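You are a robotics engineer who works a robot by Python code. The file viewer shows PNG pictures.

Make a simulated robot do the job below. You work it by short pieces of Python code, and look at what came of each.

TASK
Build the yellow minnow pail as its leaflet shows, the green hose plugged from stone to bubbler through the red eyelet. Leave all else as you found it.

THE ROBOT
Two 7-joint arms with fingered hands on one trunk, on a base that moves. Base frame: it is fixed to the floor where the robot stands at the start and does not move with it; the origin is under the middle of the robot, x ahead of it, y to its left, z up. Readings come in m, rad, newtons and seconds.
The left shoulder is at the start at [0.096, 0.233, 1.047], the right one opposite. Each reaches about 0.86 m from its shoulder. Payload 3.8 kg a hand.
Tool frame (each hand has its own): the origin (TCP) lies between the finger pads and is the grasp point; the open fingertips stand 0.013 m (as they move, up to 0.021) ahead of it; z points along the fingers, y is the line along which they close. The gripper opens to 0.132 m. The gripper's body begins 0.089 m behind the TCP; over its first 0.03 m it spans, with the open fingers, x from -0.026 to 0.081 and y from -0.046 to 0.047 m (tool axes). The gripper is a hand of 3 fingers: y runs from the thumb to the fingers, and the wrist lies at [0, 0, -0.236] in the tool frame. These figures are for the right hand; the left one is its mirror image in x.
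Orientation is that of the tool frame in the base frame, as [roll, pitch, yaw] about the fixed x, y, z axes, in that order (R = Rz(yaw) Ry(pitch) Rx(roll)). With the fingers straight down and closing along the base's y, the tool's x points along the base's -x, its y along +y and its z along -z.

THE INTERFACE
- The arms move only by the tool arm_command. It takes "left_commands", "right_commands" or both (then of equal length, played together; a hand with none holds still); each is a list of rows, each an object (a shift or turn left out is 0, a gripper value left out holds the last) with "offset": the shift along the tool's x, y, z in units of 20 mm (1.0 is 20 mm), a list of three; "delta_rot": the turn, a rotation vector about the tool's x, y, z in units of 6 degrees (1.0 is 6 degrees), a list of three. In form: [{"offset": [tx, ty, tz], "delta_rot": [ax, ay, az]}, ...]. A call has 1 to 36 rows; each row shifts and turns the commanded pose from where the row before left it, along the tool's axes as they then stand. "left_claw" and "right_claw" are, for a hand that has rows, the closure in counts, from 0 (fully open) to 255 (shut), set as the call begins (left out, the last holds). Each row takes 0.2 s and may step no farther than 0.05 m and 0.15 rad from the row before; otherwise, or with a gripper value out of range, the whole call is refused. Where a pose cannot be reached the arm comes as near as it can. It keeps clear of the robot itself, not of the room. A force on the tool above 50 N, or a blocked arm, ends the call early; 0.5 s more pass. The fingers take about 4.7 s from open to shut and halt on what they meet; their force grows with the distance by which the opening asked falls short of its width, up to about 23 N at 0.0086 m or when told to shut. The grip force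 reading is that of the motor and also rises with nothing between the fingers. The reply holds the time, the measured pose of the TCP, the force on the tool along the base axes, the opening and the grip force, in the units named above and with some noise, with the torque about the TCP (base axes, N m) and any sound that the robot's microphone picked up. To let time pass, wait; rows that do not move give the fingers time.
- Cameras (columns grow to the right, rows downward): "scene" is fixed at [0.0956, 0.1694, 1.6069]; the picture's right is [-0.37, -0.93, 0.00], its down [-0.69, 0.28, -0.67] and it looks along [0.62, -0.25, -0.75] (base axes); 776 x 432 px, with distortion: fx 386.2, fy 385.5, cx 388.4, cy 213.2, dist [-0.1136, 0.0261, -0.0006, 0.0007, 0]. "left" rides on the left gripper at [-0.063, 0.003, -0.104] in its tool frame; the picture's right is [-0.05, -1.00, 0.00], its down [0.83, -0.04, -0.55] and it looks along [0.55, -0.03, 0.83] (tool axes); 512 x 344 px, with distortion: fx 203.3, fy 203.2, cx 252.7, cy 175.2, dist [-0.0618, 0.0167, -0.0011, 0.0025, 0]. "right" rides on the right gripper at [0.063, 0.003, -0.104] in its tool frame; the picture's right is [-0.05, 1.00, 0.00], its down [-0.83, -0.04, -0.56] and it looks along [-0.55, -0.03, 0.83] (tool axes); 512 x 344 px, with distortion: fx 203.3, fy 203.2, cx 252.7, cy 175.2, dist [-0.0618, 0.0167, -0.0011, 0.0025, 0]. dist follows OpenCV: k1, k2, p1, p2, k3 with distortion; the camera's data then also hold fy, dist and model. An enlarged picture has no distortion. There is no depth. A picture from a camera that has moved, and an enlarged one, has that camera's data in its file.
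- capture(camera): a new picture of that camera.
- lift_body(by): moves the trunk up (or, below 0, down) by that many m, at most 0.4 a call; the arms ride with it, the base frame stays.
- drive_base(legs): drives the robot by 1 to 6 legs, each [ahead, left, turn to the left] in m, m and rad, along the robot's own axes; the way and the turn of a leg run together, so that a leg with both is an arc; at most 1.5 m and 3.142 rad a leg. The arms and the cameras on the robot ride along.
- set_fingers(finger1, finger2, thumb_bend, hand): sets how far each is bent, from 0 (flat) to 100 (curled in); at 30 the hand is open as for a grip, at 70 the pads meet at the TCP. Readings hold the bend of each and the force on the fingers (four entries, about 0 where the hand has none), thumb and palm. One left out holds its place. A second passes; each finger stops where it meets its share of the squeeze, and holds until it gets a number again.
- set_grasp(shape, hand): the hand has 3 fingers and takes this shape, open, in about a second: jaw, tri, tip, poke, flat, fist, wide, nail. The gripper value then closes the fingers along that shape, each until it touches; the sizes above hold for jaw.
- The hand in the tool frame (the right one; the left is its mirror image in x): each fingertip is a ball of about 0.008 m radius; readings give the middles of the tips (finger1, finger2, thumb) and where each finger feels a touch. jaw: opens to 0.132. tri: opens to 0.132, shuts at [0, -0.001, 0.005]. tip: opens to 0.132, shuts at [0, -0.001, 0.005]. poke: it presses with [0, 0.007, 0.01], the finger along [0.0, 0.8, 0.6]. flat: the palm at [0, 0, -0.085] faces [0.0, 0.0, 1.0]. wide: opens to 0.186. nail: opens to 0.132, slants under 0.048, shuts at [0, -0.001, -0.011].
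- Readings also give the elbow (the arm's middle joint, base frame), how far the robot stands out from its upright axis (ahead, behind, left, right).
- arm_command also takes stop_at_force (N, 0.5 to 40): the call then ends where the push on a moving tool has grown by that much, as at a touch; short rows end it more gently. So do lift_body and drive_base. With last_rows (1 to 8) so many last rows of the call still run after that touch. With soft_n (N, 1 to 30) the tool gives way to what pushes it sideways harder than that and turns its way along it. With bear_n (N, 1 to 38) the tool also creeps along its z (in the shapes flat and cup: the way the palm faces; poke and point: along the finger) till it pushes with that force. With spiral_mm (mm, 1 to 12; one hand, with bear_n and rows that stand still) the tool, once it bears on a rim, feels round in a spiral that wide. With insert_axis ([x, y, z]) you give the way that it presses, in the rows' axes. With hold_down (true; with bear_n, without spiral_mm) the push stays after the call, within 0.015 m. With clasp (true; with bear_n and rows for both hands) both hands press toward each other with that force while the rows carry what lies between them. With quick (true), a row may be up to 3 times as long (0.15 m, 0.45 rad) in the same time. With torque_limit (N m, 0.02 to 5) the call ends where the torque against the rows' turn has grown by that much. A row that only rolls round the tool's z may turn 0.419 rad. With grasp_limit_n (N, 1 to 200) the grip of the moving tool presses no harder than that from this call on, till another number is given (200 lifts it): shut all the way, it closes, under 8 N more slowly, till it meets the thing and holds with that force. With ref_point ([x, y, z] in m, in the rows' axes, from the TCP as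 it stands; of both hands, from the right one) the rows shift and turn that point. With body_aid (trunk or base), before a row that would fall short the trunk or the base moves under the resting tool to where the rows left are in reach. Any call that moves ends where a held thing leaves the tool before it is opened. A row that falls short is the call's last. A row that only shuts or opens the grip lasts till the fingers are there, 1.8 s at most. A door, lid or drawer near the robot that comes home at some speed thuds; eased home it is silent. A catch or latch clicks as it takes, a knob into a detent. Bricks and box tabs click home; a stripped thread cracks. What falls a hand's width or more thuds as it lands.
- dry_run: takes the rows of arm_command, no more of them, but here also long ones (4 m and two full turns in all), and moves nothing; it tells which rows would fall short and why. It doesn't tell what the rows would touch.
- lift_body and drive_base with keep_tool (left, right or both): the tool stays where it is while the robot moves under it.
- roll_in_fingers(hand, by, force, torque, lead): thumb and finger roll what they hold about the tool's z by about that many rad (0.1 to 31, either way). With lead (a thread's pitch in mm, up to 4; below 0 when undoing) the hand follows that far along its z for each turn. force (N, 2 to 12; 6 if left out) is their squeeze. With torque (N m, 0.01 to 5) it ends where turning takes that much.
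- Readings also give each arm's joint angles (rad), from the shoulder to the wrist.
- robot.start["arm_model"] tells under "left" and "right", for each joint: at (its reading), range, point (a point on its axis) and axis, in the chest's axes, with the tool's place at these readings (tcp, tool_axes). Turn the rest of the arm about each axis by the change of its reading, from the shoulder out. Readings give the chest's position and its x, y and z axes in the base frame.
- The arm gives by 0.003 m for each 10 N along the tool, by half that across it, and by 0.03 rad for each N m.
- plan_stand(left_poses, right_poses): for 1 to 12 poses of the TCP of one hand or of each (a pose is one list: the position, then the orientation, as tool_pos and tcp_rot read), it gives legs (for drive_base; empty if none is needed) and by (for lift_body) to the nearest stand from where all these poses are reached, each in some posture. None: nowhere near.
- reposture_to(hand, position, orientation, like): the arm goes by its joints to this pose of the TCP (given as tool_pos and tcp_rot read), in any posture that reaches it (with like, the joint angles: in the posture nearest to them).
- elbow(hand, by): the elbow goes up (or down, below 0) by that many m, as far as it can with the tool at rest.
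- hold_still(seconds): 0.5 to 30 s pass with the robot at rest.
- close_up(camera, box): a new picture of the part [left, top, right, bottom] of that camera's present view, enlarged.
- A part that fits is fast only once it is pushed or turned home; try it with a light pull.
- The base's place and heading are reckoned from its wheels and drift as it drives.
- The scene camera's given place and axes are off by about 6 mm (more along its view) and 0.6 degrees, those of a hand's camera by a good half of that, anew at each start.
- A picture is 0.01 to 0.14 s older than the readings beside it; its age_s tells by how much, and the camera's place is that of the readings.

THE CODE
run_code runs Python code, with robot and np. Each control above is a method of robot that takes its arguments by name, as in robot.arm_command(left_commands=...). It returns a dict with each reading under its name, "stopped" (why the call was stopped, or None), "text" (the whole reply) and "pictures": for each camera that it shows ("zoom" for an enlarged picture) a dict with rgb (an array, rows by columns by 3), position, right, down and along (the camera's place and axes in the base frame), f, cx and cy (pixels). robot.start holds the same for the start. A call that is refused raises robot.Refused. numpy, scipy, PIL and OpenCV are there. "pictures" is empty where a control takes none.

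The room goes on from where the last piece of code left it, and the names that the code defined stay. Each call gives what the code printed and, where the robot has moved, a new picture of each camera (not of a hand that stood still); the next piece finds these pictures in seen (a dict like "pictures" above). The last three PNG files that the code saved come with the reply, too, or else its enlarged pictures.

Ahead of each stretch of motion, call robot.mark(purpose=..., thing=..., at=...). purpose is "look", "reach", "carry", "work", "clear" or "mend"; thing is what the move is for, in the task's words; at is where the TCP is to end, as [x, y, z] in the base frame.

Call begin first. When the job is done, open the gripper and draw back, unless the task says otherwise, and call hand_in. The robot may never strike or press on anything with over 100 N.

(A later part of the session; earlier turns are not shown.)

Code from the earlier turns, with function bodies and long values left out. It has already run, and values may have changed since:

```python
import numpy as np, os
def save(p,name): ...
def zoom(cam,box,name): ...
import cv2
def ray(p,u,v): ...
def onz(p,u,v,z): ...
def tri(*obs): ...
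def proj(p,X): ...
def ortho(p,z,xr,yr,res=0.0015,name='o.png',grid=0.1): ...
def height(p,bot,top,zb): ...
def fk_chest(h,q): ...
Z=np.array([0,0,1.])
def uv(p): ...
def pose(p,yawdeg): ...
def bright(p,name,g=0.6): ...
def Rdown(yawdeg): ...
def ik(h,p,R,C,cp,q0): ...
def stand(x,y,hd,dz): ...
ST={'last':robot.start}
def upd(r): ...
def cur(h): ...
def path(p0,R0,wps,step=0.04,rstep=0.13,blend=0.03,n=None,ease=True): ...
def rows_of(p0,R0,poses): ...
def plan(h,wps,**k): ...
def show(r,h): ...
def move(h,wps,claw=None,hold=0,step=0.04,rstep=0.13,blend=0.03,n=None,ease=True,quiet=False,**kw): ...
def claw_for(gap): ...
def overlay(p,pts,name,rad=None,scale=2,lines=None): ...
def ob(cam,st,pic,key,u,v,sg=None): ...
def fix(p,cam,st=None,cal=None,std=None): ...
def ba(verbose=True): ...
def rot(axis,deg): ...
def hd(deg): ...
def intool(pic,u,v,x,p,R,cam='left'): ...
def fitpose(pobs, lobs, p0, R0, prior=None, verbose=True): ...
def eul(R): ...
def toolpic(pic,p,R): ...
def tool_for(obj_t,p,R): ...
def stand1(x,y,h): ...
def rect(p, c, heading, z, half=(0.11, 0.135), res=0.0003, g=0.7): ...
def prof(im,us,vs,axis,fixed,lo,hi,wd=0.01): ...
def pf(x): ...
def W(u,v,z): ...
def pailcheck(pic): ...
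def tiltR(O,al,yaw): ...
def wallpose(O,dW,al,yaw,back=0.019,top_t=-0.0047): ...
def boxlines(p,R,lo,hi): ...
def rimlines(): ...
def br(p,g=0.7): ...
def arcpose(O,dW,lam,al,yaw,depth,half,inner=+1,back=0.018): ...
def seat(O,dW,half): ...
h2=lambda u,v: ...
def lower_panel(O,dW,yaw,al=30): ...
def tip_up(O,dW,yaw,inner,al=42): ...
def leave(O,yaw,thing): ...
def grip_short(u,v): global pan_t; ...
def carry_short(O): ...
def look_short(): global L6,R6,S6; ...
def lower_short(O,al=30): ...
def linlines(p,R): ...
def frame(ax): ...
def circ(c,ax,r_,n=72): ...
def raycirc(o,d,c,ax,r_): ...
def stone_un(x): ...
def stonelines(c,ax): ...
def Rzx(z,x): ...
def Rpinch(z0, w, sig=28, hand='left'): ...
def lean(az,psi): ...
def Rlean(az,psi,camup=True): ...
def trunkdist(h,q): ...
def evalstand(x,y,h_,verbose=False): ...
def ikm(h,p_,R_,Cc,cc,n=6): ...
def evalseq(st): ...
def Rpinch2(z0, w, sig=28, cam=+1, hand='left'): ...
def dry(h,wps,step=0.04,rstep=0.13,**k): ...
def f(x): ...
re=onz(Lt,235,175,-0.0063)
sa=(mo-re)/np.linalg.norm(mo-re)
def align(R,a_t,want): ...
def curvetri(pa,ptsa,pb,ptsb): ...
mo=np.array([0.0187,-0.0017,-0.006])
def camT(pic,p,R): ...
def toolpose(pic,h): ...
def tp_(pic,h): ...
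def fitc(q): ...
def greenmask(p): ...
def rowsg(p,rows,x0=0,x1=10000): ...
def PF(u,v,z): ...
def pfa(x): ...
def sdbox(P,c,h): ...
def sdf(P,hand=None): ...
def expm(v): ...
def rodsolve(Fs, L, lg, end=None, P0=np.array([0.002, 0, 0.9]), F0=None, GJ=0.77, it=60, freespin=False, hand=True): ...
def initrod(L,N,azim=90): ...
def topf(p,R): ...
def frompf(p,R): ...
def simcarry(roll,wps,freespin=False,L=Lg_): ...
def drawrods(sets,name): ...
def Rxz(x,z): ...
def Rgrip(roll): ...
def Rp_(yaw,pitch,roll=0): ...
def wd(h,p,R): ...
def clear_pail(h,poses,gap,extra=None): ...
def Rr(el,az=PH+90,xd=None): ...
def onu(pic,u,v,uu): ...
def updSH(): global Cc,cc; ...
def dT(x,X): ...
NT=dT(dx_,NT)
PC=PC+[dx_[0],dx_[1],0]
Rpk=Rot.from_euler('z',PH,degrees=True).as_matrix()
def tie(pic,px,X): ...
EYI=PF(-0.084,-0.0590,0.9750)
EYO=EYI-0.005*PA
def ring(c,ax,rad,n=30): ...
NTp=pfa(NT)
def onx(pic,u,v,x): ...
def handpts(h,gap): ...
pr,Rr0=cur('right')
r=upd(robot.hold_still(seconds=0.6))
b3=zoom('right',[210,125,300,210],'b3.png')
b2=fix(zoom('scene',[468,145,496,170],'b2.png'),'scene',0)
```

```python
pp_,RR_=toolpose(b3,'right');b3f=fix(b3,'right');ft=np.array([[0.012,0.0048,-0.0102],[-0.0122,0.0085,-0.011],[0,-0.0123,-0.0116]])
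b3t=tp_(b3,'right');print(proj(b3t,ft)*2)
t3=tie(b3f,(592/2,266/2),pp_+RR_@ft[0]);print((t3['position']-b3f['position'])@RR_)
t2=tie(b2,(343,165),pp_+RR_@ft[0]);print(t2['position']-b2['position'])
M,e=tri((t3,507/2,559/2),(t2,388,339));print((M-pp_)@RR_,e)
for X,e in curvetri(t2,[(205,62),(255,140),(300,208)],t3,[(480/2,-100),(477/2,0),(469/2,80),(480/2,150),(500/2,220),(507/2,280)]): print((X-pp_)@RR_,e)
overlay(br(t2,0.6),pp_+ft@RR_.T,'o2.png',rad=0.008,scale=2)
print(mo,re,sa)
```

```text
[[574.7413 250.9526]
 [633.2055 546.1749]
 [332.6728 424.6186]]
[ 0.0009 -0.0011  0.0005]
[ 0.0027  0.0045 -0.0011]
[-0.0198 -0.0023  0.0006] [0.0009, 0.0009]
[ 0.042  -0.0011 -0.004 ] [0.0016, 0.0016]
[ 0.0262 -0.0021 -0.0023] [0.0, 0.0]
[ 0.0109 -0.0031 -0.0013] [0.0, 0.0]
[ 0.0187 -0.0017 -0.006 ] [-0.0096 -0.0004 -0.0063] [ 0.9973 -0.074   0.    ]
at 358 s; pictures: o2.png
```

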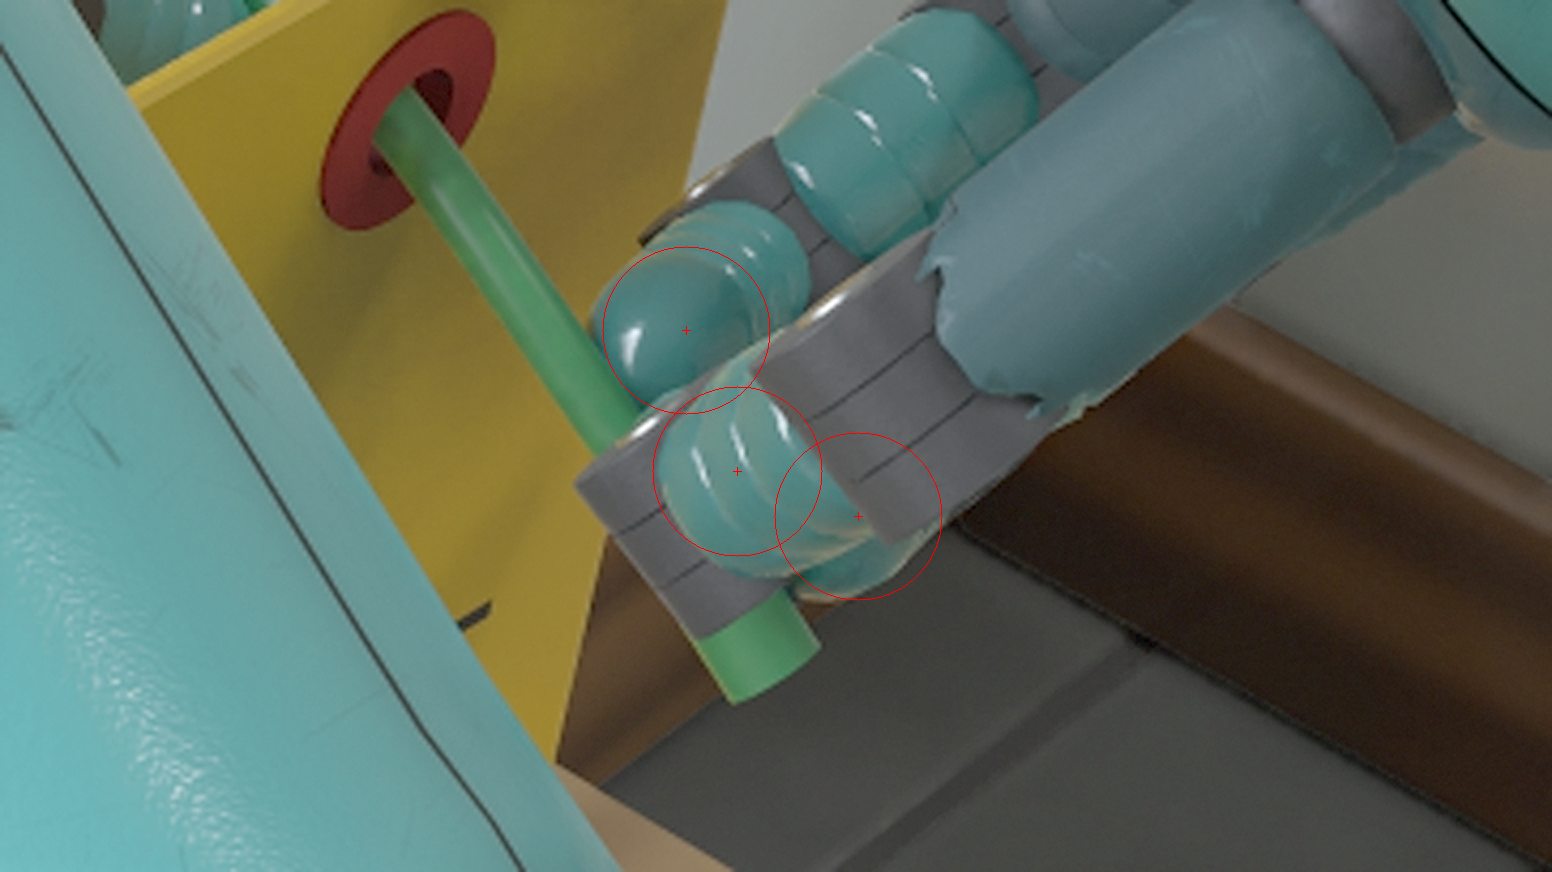

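```python
pr,Rr0=cur('right')
gq=pr+Rr0@np.array([0,0,0.0065])
robot.mark(purpose='mend',thing='green hose',at=[float(x) for x in gq])
rows=[{'offset':[0,0,0]}]*2+plan('right',[(gq,Rr0)],n=3)
r=upd(robot.arm_command(right_commands=rows,right_claw=claw_for(0.017),stop_at_force=3));show(r,'right')
print(ST['last']['right_fingertips'])
b3=zoom('right',[210,130,300,215],'b3.png')
b2=fix(zoom('scene',[466,144,494,169],'b2.png'),'scene',0);save(cv2.resize(br(b2,0.6)['rgb'],None,fx=2,fy=2,interpolation=cv2.INTER_CUBIC),'b2.png')
overlay(br(tp_(b3,'right')),[],'b3.png',scale=2,lines=[ring(np.array([-0.0222,0,-0.0105]),np.array([1.,0,0]),0.0047),ring(np.array([0.0048,0,-0.0105]),np.array([1.,0,0]),0.0036)])
```

```text
t 360.1 stop: None
  right pos [ 0.731  -0.3466  0.9424] rpy [-155.3  -33.5   26.9] F [-0.5, -0.7, -0.4] T [-0.01, -0.03, -0.01] gap 0.0163 gf 0.0 ff [0.0, 0.0, 0.1, 0.1, 0.0, 0.0] bend [71.0, 71.0, 55.0] q [1.592, 1.089, -1.225, 2.161, 1.323, -0.826, 2.442]
  > right joints allow a turn about the tool's z of: [0.524, -6.283]
[[0.0116, 0.0164, -0.0112], [-0.0118, 0.0156, -0.0116], [-0.0003, -0.0172, -0.0122]]
at 360 s; pictures: scene, right, b2.png, b3.png
```

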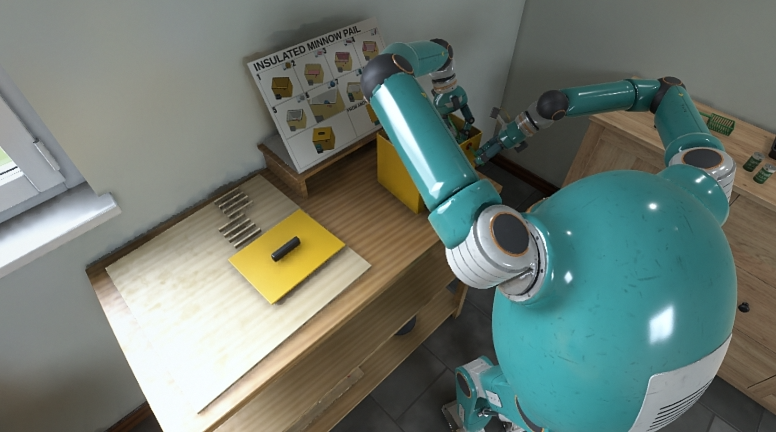

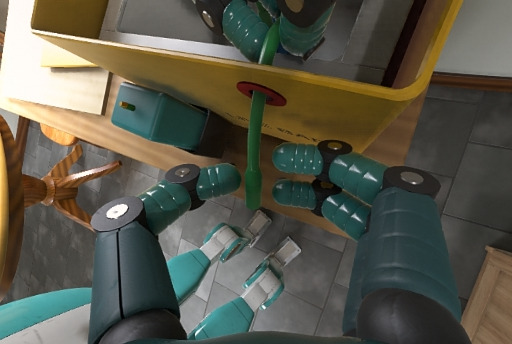

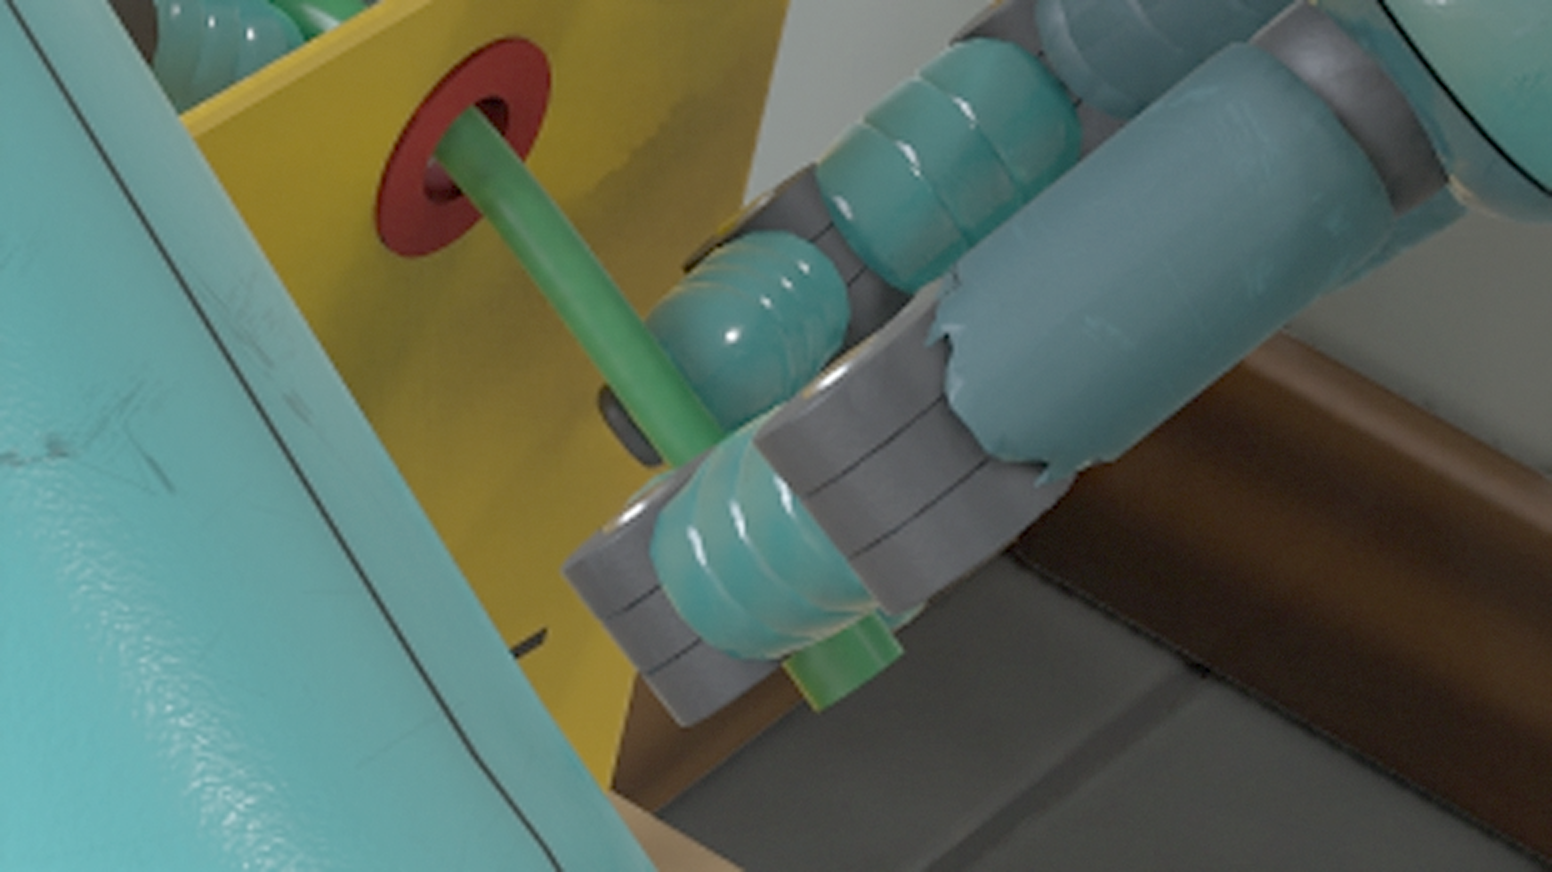

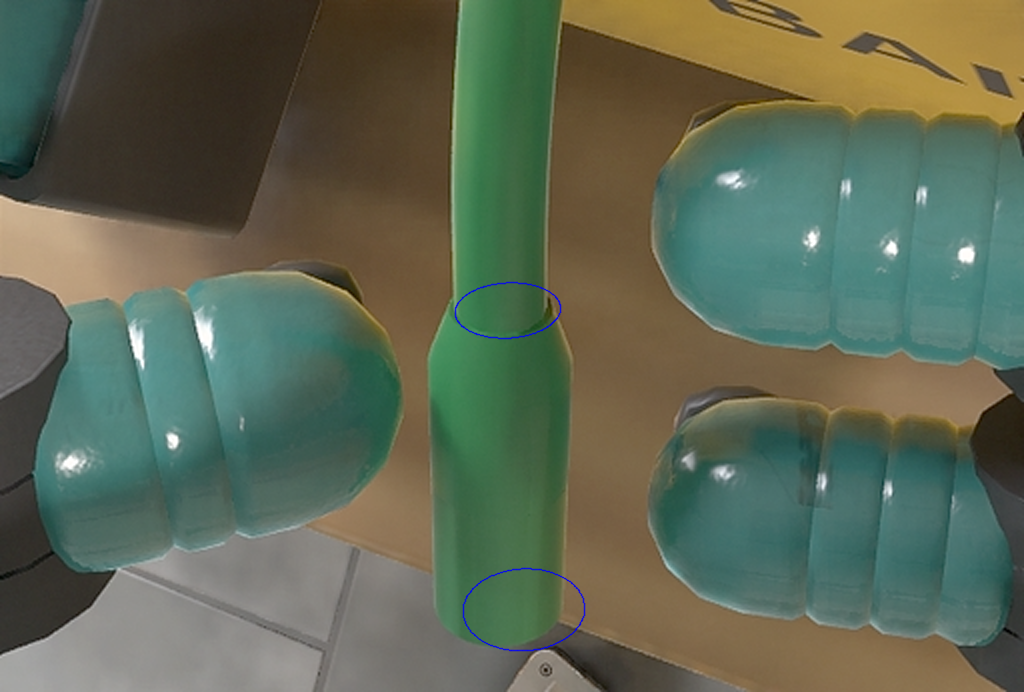

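```python
r=move('right',[],claw=255,hold=5,grasp_limit_n=10)
print(ST['last']['right_fingertips'])
b3=zoom('right',[210,130,300,215],'b3.png')
b2=fix(zoom('scene',[466,144,494,169],'b2.png'),'scene',0);save(cv2.resize(br(b2,0.6)['rgb'],None,fx=2,fy=2,interpolation=cv2.INTER_CUBIC),'b2.png')
overlay(br(tp_(b3,'right')),[],'b3.png',scale=2,lines=[ring(np.array([-0.0222,0,-0.0105]),np.array([1.,0,0]),0.0047),ring(np.array([0.0048,0,-0.0105]),np.array([1.,0,0]),0.0036)])
```

```text
t 362.4 stop: None
  right pos [ 0.7312 -0.3467  0.9426] rpy [-155.3  -33.5   26.8] F [1.3, -1.0, 0.0] T [-0.03, 0.03, 0.0] gap 0.0031 gf 9.9 ff [1.8, 3.5, 0.0, 0.1, 8.1, 0.0] bend [75.0, 74.0, 88.0] q [1.592, 1.089, -1.225, 2.161, 1.325, -0.826, 2.44]
  > right_touch: [[0.007, 0.0011, -0.0114], [-0.0121, 0.0045, -0.0114], [0.0001, -0.0058, -0.012]]
  > right joints allow a turn about the tool's z of: [0.524, -6.283]
[[0.0122, 0.0063, -0.0095], [-0.0116, 0.0097, -0.0104], [0.0004, -0.0125, -0.0118]]
at 362 s; pictures: scene, right, b2.png, b3.png
```

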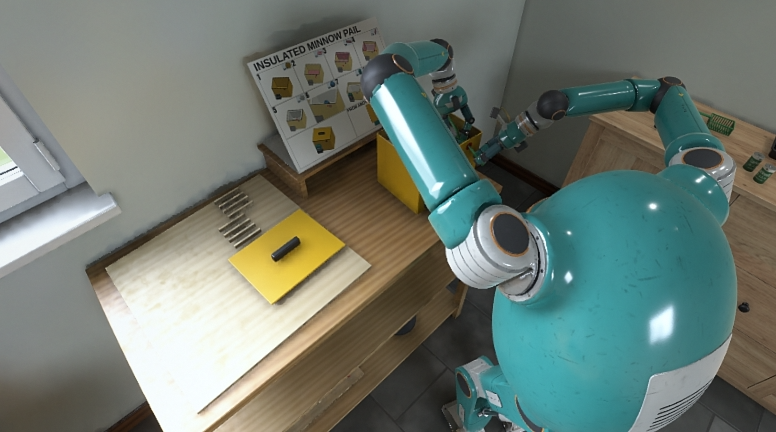

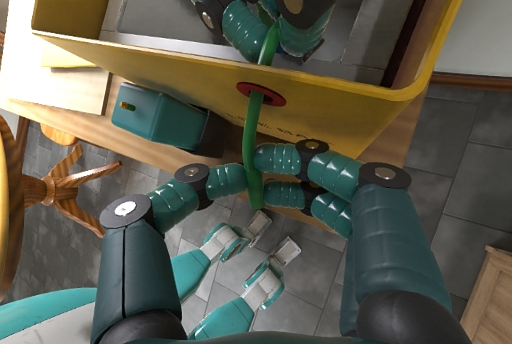

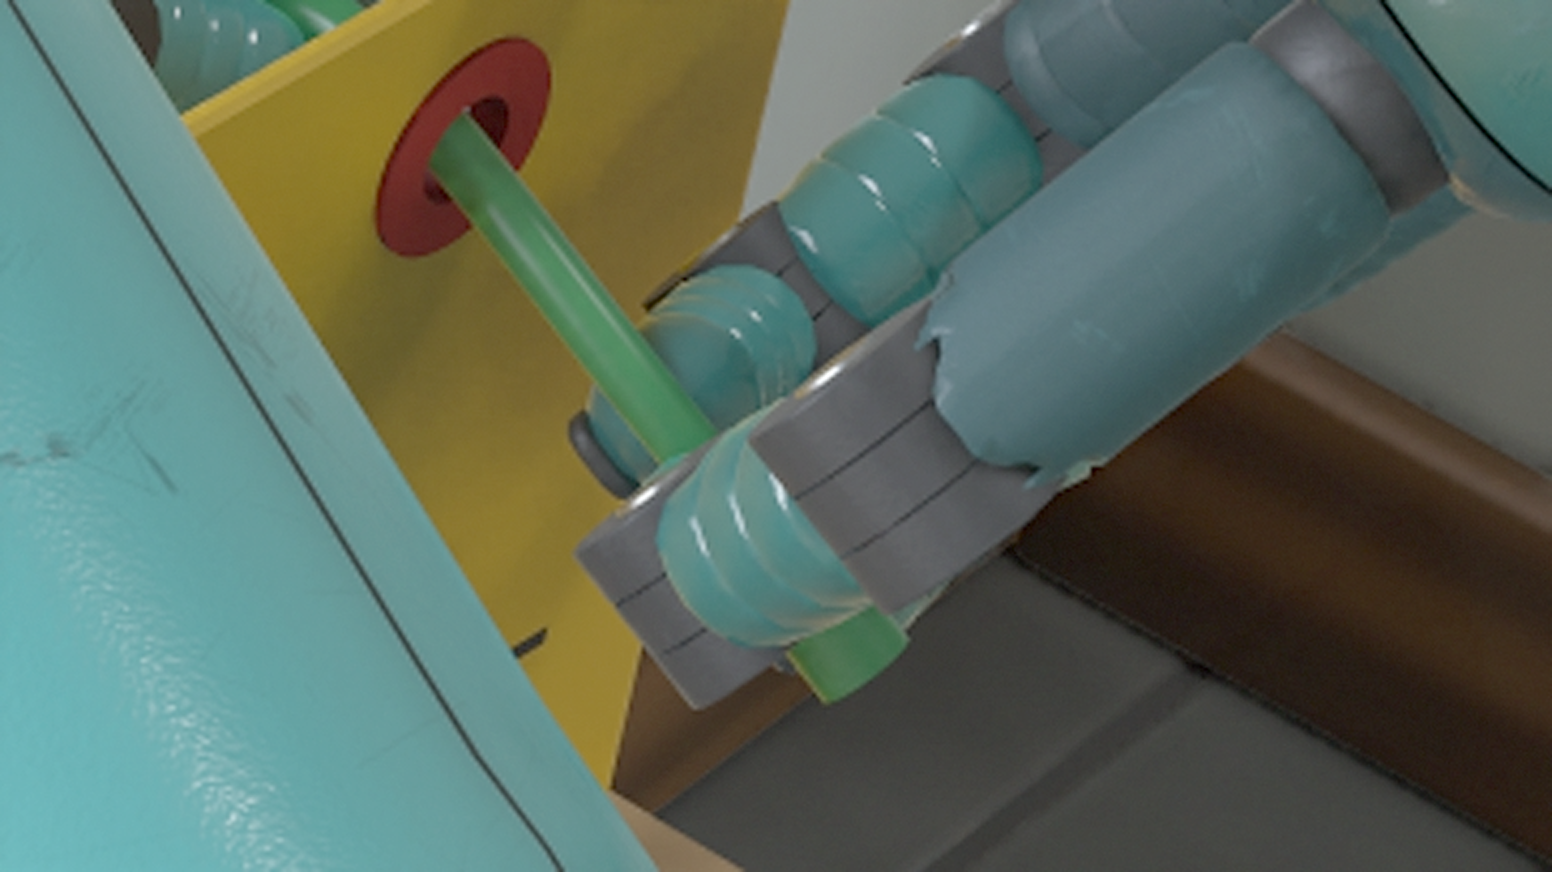

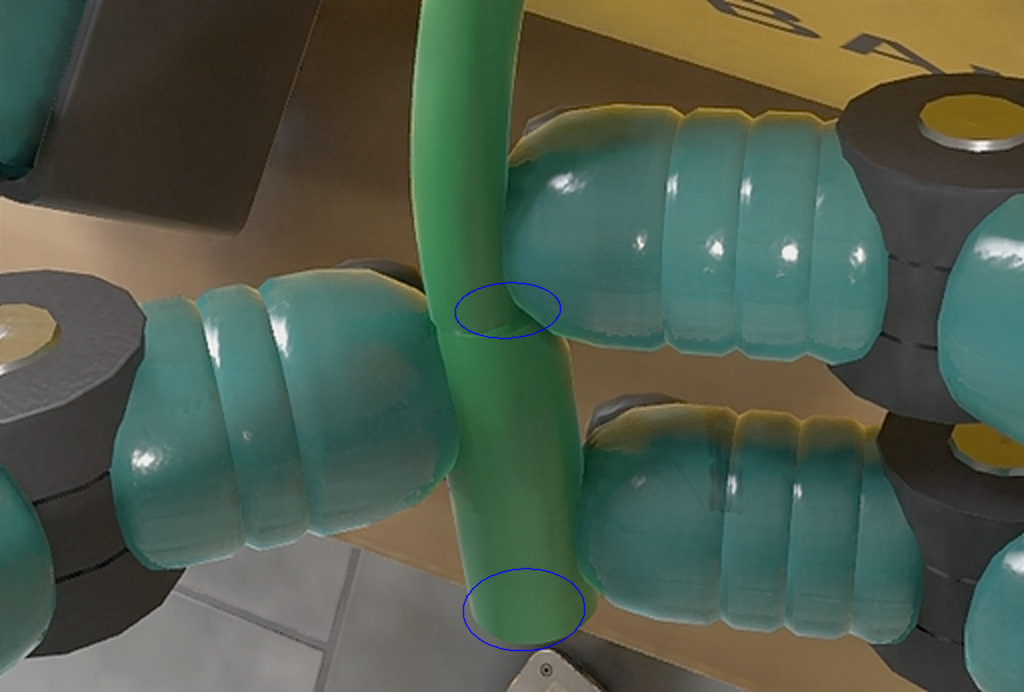

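```python
p,R=cur('left')
Lv=frompf(np.array([-0.075,0.215,0.975]),Rp_(98,58,0))
wl=[(p-0.045*R[:,2]+0.005*Z,R),frompf(np.array([-0.045,-0.03,1.115]),Rp_(150,0,18)),frompf(np.array([-0.06,0.13,1.105]),Rp_(120,30,10)),Lv]
ps=path(p,R,wl,step=0.03,rstep=0.12,blend=0.025)
print([clear_pail('left',[x],min(0.06,0.028*0.2*(i+3)))[0] for i,x in enumerate(ps)],[wd('left',*x) for x in ps])
d=dry('left',wl,step=0.03,rstep=0.12,blend=0.025)
if 'every row' in d['text']:
    robot.mark(purpose='clear',thing='green hose',at=[float(x) for x in Lv[0]])
    rows=[{'offset':[0,0,0]}]*2+rows_of(p,R,ps)
    r=upd(robot.arm_command(left_commands=rows,left_claw=claw_for(0.06)));show(r,'both')
    b2=fix(zoom('scene',[370,70,520,220],'b2.png'),'scene',0);save(br(b2),'b2.png')
```

```text
[0.018, 0.03, 0.049, 0.072, 0.094, 0.101, 0.1, 0.095, 0.086, 0.084, 0.084, 0.076, 0.063, 0.052, 0.056, 0.073, 0.082] [0.534, 0.539, 0.532, 0.52, 0.507, 0.485, 0.456, 0.429, 0.404, 0.382, 0.362, 0.342, 0.325, 0.316, 0.316, 0.326, 0.334]
every row is in reach
left fingertips at the last pose, as now bent (base frame): [[0.703, -0.082, 0.981], [0.699, -0.07, 0.96], [0.685, -0.081, 0.971]]
t 367.5 stop: None
  left pos [ 0.692  -0.0731  0.9741] rpy [179.9  58.2 115.5] F [-0.4, -0.4, 0.7] T [0.0, 0.01, -0.03] gap 0.0591 gf 0.0 ff [0.0, 0.0, 0.0, 0.0, 0.1, 0.1] bend [52.0, 52.0, 52.0] q [2.292, 2.112, -2.335, 2.206, -0.496, 0.572, -2.965]
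  right pos [ 0.7314 -0.3453  0.9436] rpy [-155.3  -33.5   26.8] F [-0.8, 0.2, -0.2] T [-0.06, 0.02, 0.02] gap 0.0031 gf 9.7 ff [2.0, 3.8, 0.2, 0.0, 8.9, 0.1] bend [75.0, 74.0, 89.0] q [1.606, 1.093, -1.239, 2.161, 1.326, -0.817, 2.443]
  > right_touch: [[0.0065, 0.001, -0.0114], [-0.0121, 0.0039, -0.0113], [-0.0006, -0.0064, -0.0118]]
  > left joints allow a turn about the tool's z of: [0.175, -6.283]
at 368 s; pictures: scene, left, b2.png
```

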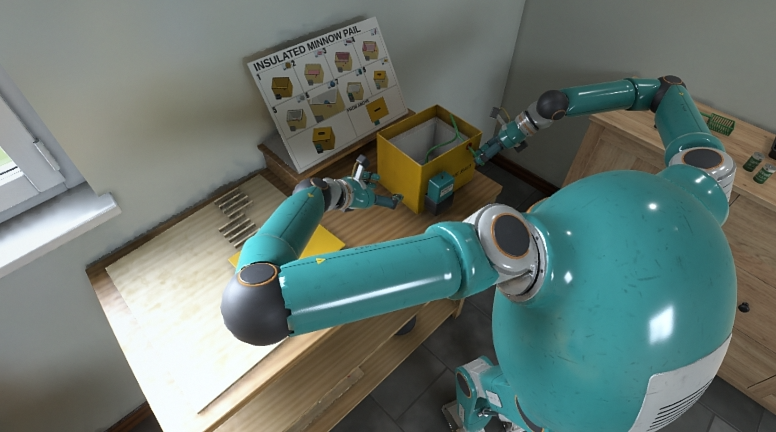

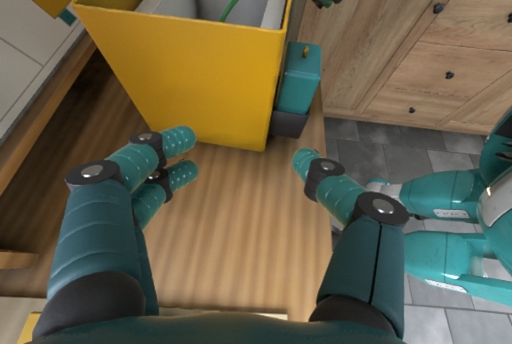

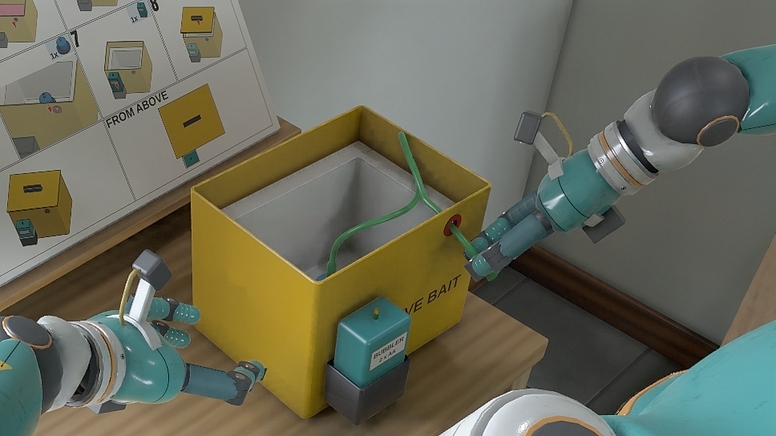

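```python
pr,Rr0=cur('right')
Er_t=np.array([0.006,-0.002,-0.011])
def rp(e,Q): Qb=Rpk@Q;return PF(*e)-Qb@Er_t,Qb
w1=rp((-0.17,-0.064,0.958),Rxz(np.array([1,0.05,0.4]),np.array([0.25,0.8,-0.6])))
w2=rp((-0.275,-0.055,0.965),Rxz(np.array([1,-0.05,0.35]),np.array([0.25,1,-0.45])))
w3=rp((-0.285,0.0,0.985),Rxz(np.array([0.9,-0.35,0.6]),np.array([0.5,0.9,-0.3])))
w4=rp((-0.21,0.05,1.01),Rxz(np.array([0.4,-0.35,1]),np.array([0.65,0.75,0])))
w5=rp(NTp+[0,0,0.04],Rzx(hd(42),Z));w6=rp(NTp+[0,0,0.015],Rzx(hd(42),Z))
print([wd('right',*w) for w in(w1,w2,w3,w4,w5,w6)])
dry('right',[w1,w2,w3,w4,w5,w6],step=0.02)
d=dry('right',[w1,w2],step=0.012)
if 'every row' in d['text']:
    robot.mark(purpose='work',thing='green hose through the red eyelet',at=[float(x) for x in w2[0]])
    r=move('right',[w1,w2],step=0.011,rstep=0.08,blend=0.02)
    b2=fix(zoom('scene',[380,80,540,220],'b2.png'),'scene',0);save(br(b2),'b2.png')
```

```text
[0.357, 0.277, 0.198, 0.252, 0.33, 0.343]
right hand would fall short: row 11, 12, 13 (row 11: joint 4 at its end (1 is at the shoulder); short by 0.015 m and 0.087 rad; another posture of the arm reaches the last pose; with body_aid the robot looks for a place from which the rows are in reach)
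right fingertips at the last pose, as now bent (base frame): [[0.71, -0.236, 0.976], [0.713, -0.239, 0.952], [0.694, -0.229, 0.964]]
every row is in reach
right fingertips at the last pose, as now bent (base frame): [[0.589, -0.391, 0.958], [0.569, -0.399, 0.947], [0.571, -0.389, 0.97]]
t 371.3 stop: None
  right pos [ 0.575  -0.3828  0.9553] rpy [-116.   -19.4   14.6] F [-0.2, 0.1, 0.3] T [-0.01, -0.02, 0.01] gap 0.003 gf 9.5 ff [1.9, 3.7, 0.0, 0.1, 8.8, 0.0] bend [75.0, 74.0, 89.0] q [1.026, 1.401, -0.96, 2.407, 2.204, -0.513, 1.733]
  > right_touch: [[0.007, 0.0006, -0.0114], [-0.0114, 0.0041, -0.0111], [0.0002, -0.0068, -0.0122]]
  > right joints allow a turn about the tool's z of: [1.92, -5.061]
at 371 s; pictures: scene, right, b2.png
```

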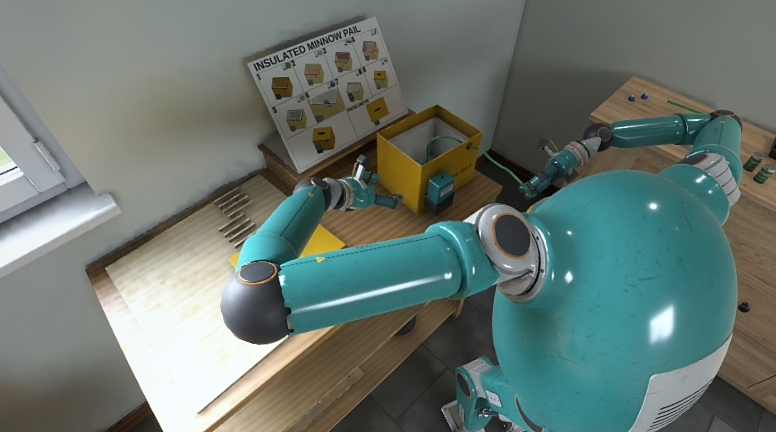

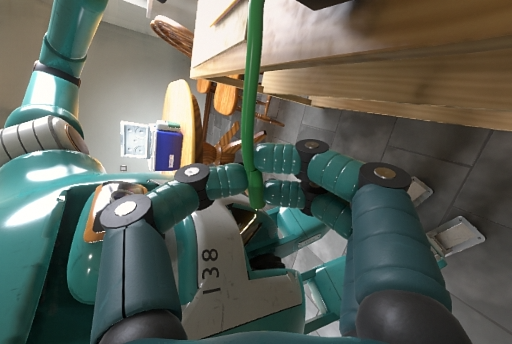

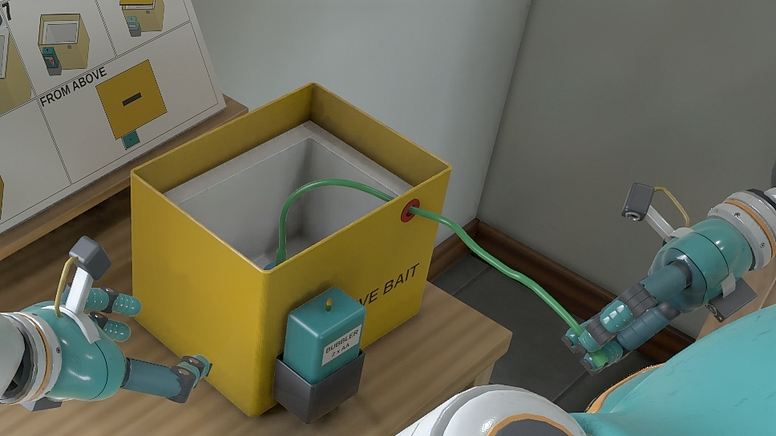

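```python
s2=fix(zoom('scene',[405,115,485,170],'s2.png'),'scene',0);save(br(s2),'s2.png')
l2=fix(zoom('left',[170,0,330,80],'l2.png'),'left');save(br(l2),'l2.png')
def colsg(p,cols,y0=0,y1=10000):
    m=greenmask(p);out=[]
    for u in cols:
        ys=np.nonzero(m[:,u])[0];ys=ys[(ys>=y0)&(ys<y1)]
        if len(ys): out.append((u,(ys.min()+ys.max())/2))
    return out
def onplane(pic,u,v,P0,n):
    o,d=ray(pic,u,v);return o+d*((P0-o)@n)/(d@n)
nn=np.cross(EYI-PC,Z);cv_=[(281,251),(283,230),(284,212),(293,196),(310,186),(330,182),(355,186),(375,193),(388,199),(406,207)]
X=np.array([onplane(b2,*c,EYI,nn) for c in cv_]);print(np.array([pfa(x) for x in X]),np.linalg.norm(np.diff(X,axis=0),axis=1).sum())
overlay(br(l2),X,'l2.png',scale=2)
```

```text
[[ 0.0008  0.0006  0.9018]
 [ 0.001   0.0007  0.9267]
 [ 0.0017  0.0012  0.9472]
 [-0.0036 -0.0025  0.9664]
 [-0.015  -0.0105  0.9803]
 [-0.0288 -0.0202  0.988 ]
 [-0.0467 -0.0328  0.9883]
 [-0.0614 -0.0432  0.9846]
 [-0.0712 -0.05    0.9807]
 [-0.0847 -0.0595  0.9755]] 0.1740338266772572
at 371 s; pictures: s2.png, l2.png
```

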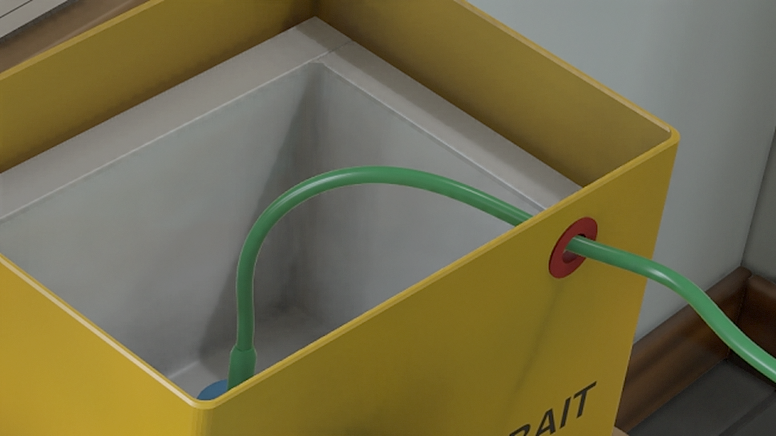

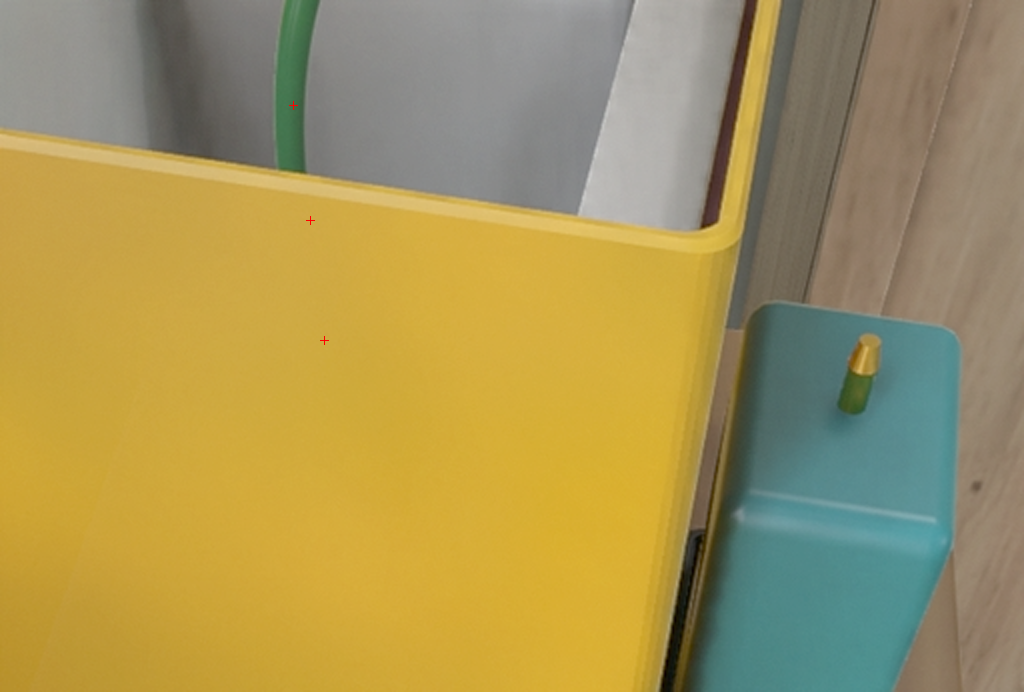

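```python
pr,Rr0=cur('right');print(pfa(pr+Rr0@Er_t))
NT2,e=tri((l2,871/2,341/2),(b2,329.5,299));print(pfa(NT2),e,NTp)
Mt=np.array([-0.0212,0.0,-0.0115]);ax_t=np.array([-1,0.075,0]);ax_t/=np.linalg.norm(ax_t)
Rplug=align(Rpk@Rzx(hd(48),Z),ax_t,-Z)
w3=rp((-0.305,-0.04,0.975),Rxz(np.array([1,0,0.42]),np.array([0.0,1,-0.25])))
w4=rp((-0.25,0.015,1.005),Rxz(np.array([0.75,-0.15,1]),np.array([0.2,1,0])))
w5=rp((-0.15,0.055,1.015),Rxz(np.array([0.15,-0.15,1]),np.array([0.55,0.85,0])))
w6=(NT+0.012*Z-Rplug@Mt,Rplug)
wr=[w3,w4,w5,w6];ps=path(pr,Rr0,wr,step=0.016,rstep=0.1,blend=0.015)
def need(q,Q):
    e=q+Q@Er_t;v=EYO-e;rr=np.linalg.norm(v);th=np.arccos(Q[:,0]@v/rr);return round(rr+0.035*(th-np.sin(th)),3)
print(need(pr,Rr0),[float(need(*x)) for x in ps]);print([wd('right',*x) for x in ps]);print(clear_pail('right',ps+[(NT-0.011*Z-Rplug@Mt,Rplug)],0.003))
d=dry('right',wr,step=0.016,rstep=0.1,blend=0.015)
```

```text
[-0.2753 -0.0552  0.9635]
[-0.1116  0.0579  0.9543] [0.0, 0.0] [-0.1122  0.0603  0.9557]
0.187 [0.193, 0.204, 0.212, 0.209, 0.202, 0.196, 0.192, 0.188, 0.183, 0.176, 0.17, 0.165, 0.161, 0.159, 0.158, 0.156, 0.152, 0.148, 0.147]
[0.279, 0.283, 0.286, 0.288, 0.29, 0.294, 0.299, 0.304, 0.308, 0.308, 0.309, 0.31, 0.313, 0.316, 0.321, 0.327, 0.333, 0.339, 0.343]
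[0.097, 0.097, 0.097, 0.101, 0.105, 0.111, 0.116, 0.105, 0.094, 0.084, 0.071, 0.059, 0.049, 0.042, 0.033, 0.022, 0.012, -0.0, -0.007, -0.008]
every row is in reach
right fingertips at the last pose, as now bent (base frame): [[0.712, -0.235, 1.001], [0.713, -0.237, 0.977], [0.694, -0.229, 0.99]]
at 371 s; pictures: scene
```

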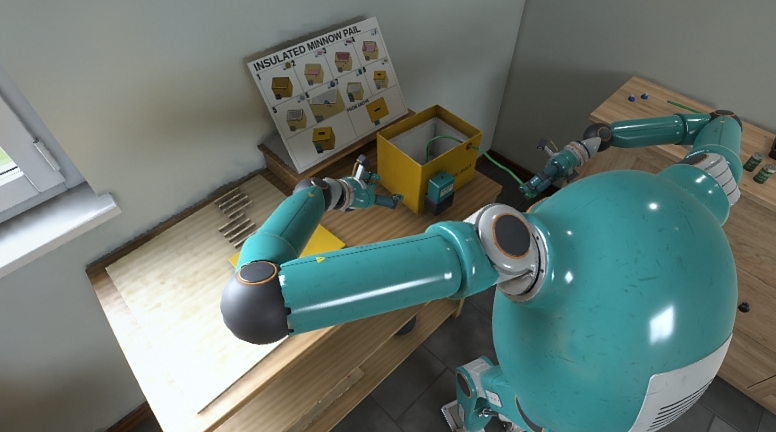

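```python
NTe=(NT+NT2)/2
Rplug=align(Rpk@Rzx(hd(26),Z),ax_t,-Z)
w5=rp((-0.165,0.05,1.015),Rxz(np.array([0.15,-0.15,1]),np.array([0.62,0.78,0])))
w6=(NTe+0.012*Z-Rplug@Mt,Rplug)
wr=[w3,w4,w5,w6];ps=path(pr,Rr0,wr,step=0.016,rstep=0.1,blend=0.015)
print([float(need(*x)) for x in ps]);cpl=clear_pail('right',ps+[(NT-0.011*Z-Rplug@Mt,Rplug)],0.003);print(cpl)
d=dry('right',wr+[(NT-0.011*Z-Rplug@Mt,Rplug)],step=0.016,rstep=0.1,blend=0.015)
if 'every row' in d['text'] and min(cpl[:-1])>0.002:
    robot.mark(purpose='carry',thing='green hose to the bubbler',at=[float(x) for x in w6[0]])
    r=move('right',wr,step=0.016,rstep=0.1,blend=0.015,hold=2)
    s2=fix(zoom('scene',[400,110,510,215],'s2.png'),'scene',0);save(br(s2),'s2.png')
    l2=fix(zoom('left',[275,5,345,75],'l2.png'),'left');save(cv2.resize(br(l2)['rgb'],None,fx=2,fy=2,interpolation=cv2.INTER_CUBIC),'l2.png')
    b3=zoom('right',[220,160,300,240],'b3.png');save(cv2.resize(br(b3)['rgb'],None,fx=2,fy=2,interpolation=cv2.INTER_CUBIC),'b3.png')
```

```text
[0.192, 0.204, 0.211, 0.21, 0.203, 0.197, 0.193, 0.189, 0.185, 0.18, 0.174, 0.169, 0.165, 0.163, 0.162, 0.159, 0.155, 0.151, 0.148, 0.146, 0.145]
[0.097, 0.097, 0.097, 0.1, 0.105, 0.109, 0.115, 0.108, 0.098, 0.089, 0.079, 0.068, 0.059, 0.051, 0.045, 0.04, 0.035, 0.026, 0.017, 0.008, 0.004, -0.0]
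every row is in reach
right fingertips at the last pose, as now bent (base frame): [[0.71, -0.238, 0.978], [0.711, -0.24, 0.953], [0.696, -0.226, 0.967]]
t 376.0 stop: None
  right pos [ 0.7121 -0.2266  0.9883] rpy [-86.8 -85.6 -50.5] F [-0.4, 0.5, 0.1] T [0.01, -0.03, 0.02] gap 0.003 gf 9.9 ff [2.1, 3.6, 0.1, 0.0, 8.9, 0.0] bend [75.0, 74.0, 89.0] q [1.532, 0.648, -1.635, 2.272, 2.587, 1.248, 0.276]
  > right_touch: [[0.0069, 0.0011, -0.0113], [-0.0124, 0.004, -0.0116], [-0.0007, -0.0056, -0.011]]
  > right joints allow a turn about the tool's z of: [3.84, -4.189]
at 376 s; pictures: scene, right, s2.png, l2.png, b3.png
```

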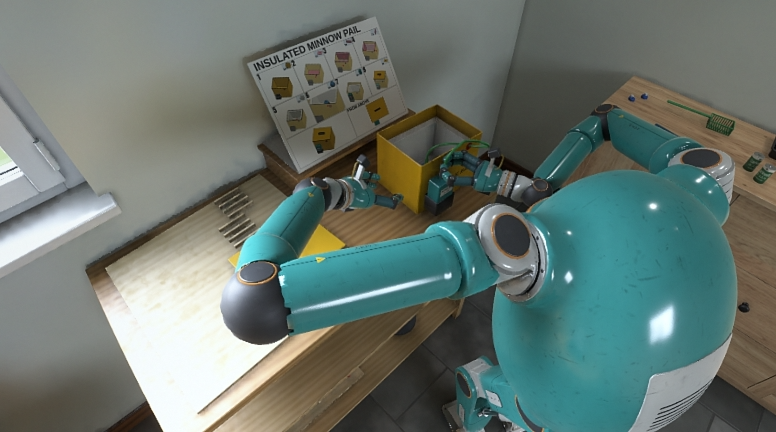

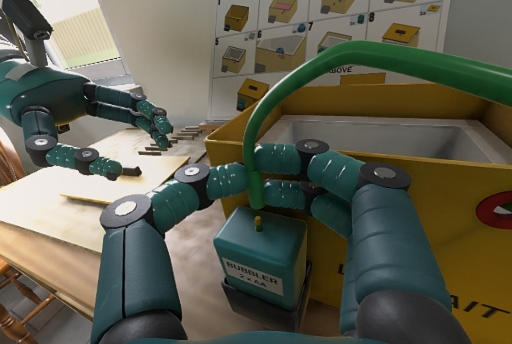

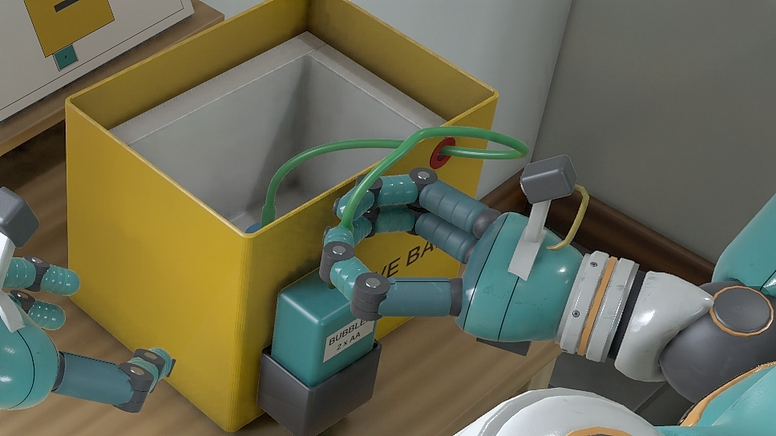

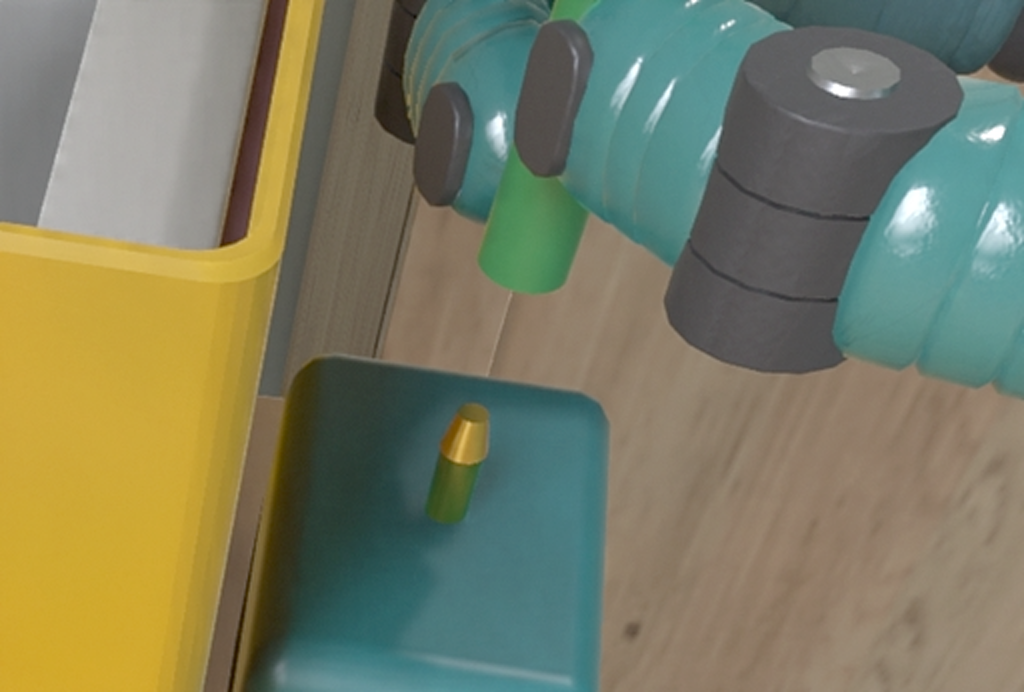

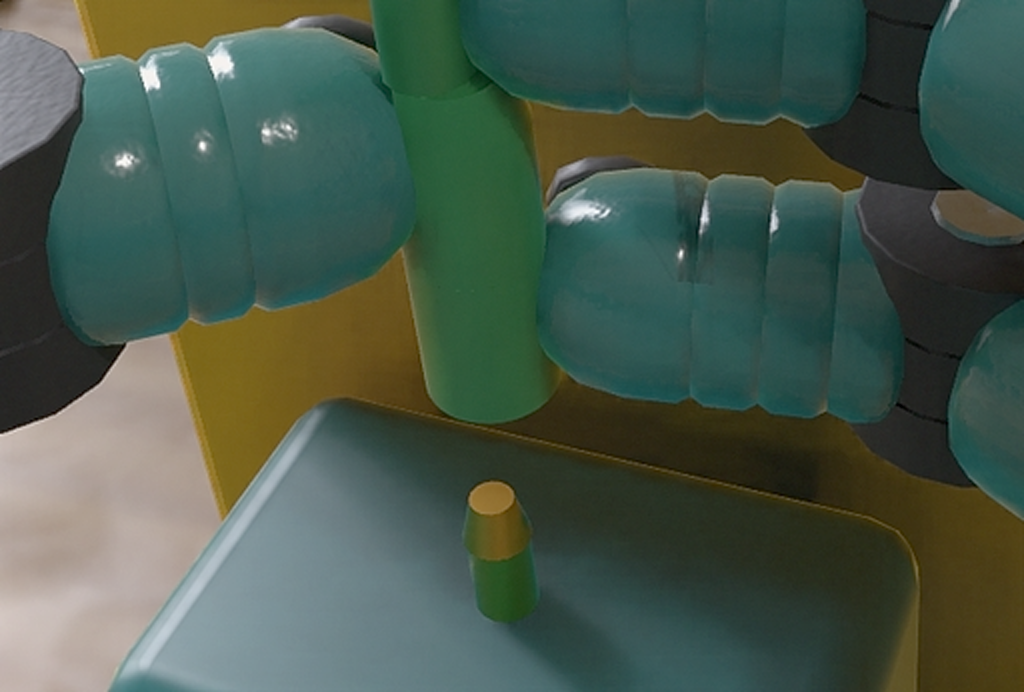

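```python
b3f=fix(b3,'right')
T_,e=tri((l2,473/2,412/2),(b3f,491/2,497/2));print(pfa(T_),e)
tl,tr_=tie(l2,(473/2-.25,412/2-.25),T_),tie(b3f,(491/2-.25,497/2-.25),T_)
B_,e=tri((tl,446/2-.25,512/2-.25),(tr_,507/2-.25,598/2-.25));print('base',Rpk.T@(B_-T_),e)
M,e=tri((tl,524/2-.25,266/2-.25),(tr_,492/2-.25,377/2-.25));print('mouth',Rpk.T@(M-T_),e)
res=curvetri(tr_,[(441/2,68/2)],tl,[(524/2,266/2),(542/2,198/2),(596/2,-6/2)]);E_=res[0][0];ds=(M-E_)/np.linalg.norm(M-E_);print(Rpk.T@ds,np.linalg.norm(M-E_))
pp_,RR_=toolpose(b3,'right');print((M-(tr_['position']-b3f['position'])-pp_)@RR_,ds@RR_)
Ls=[ring(M,ds,0.0048),ring(M-0.008*ds,ds,0.0048),ring(T_,Z,0.0017),ring(B_,Z,0.0023),[T_-0.012*Z,T_+0.04*Z]]
overlay(br(tl),[M],'o1.png',scale=2,lines=Ls);overlay(br(tr_),[M],'o2.png',scale=2,lines=Ls)
```

```text
[-0.1109  0.0576  0.9547] [0.0005, 0.0005]
base [-0.0001  0.0001 -0.0114] [0.0002, 0.0002]
mouth [-0.0012 -0.0024  0.0139] [0.0, 0.0]
[-0.0458 -0.0513 -0.9976] 0.02438290900403329
[-0.0191  0.0009 -0.013 ] [-0.9923  0.104  -0.0666]
at 376 s; pictures: o1.png, o2.png
```

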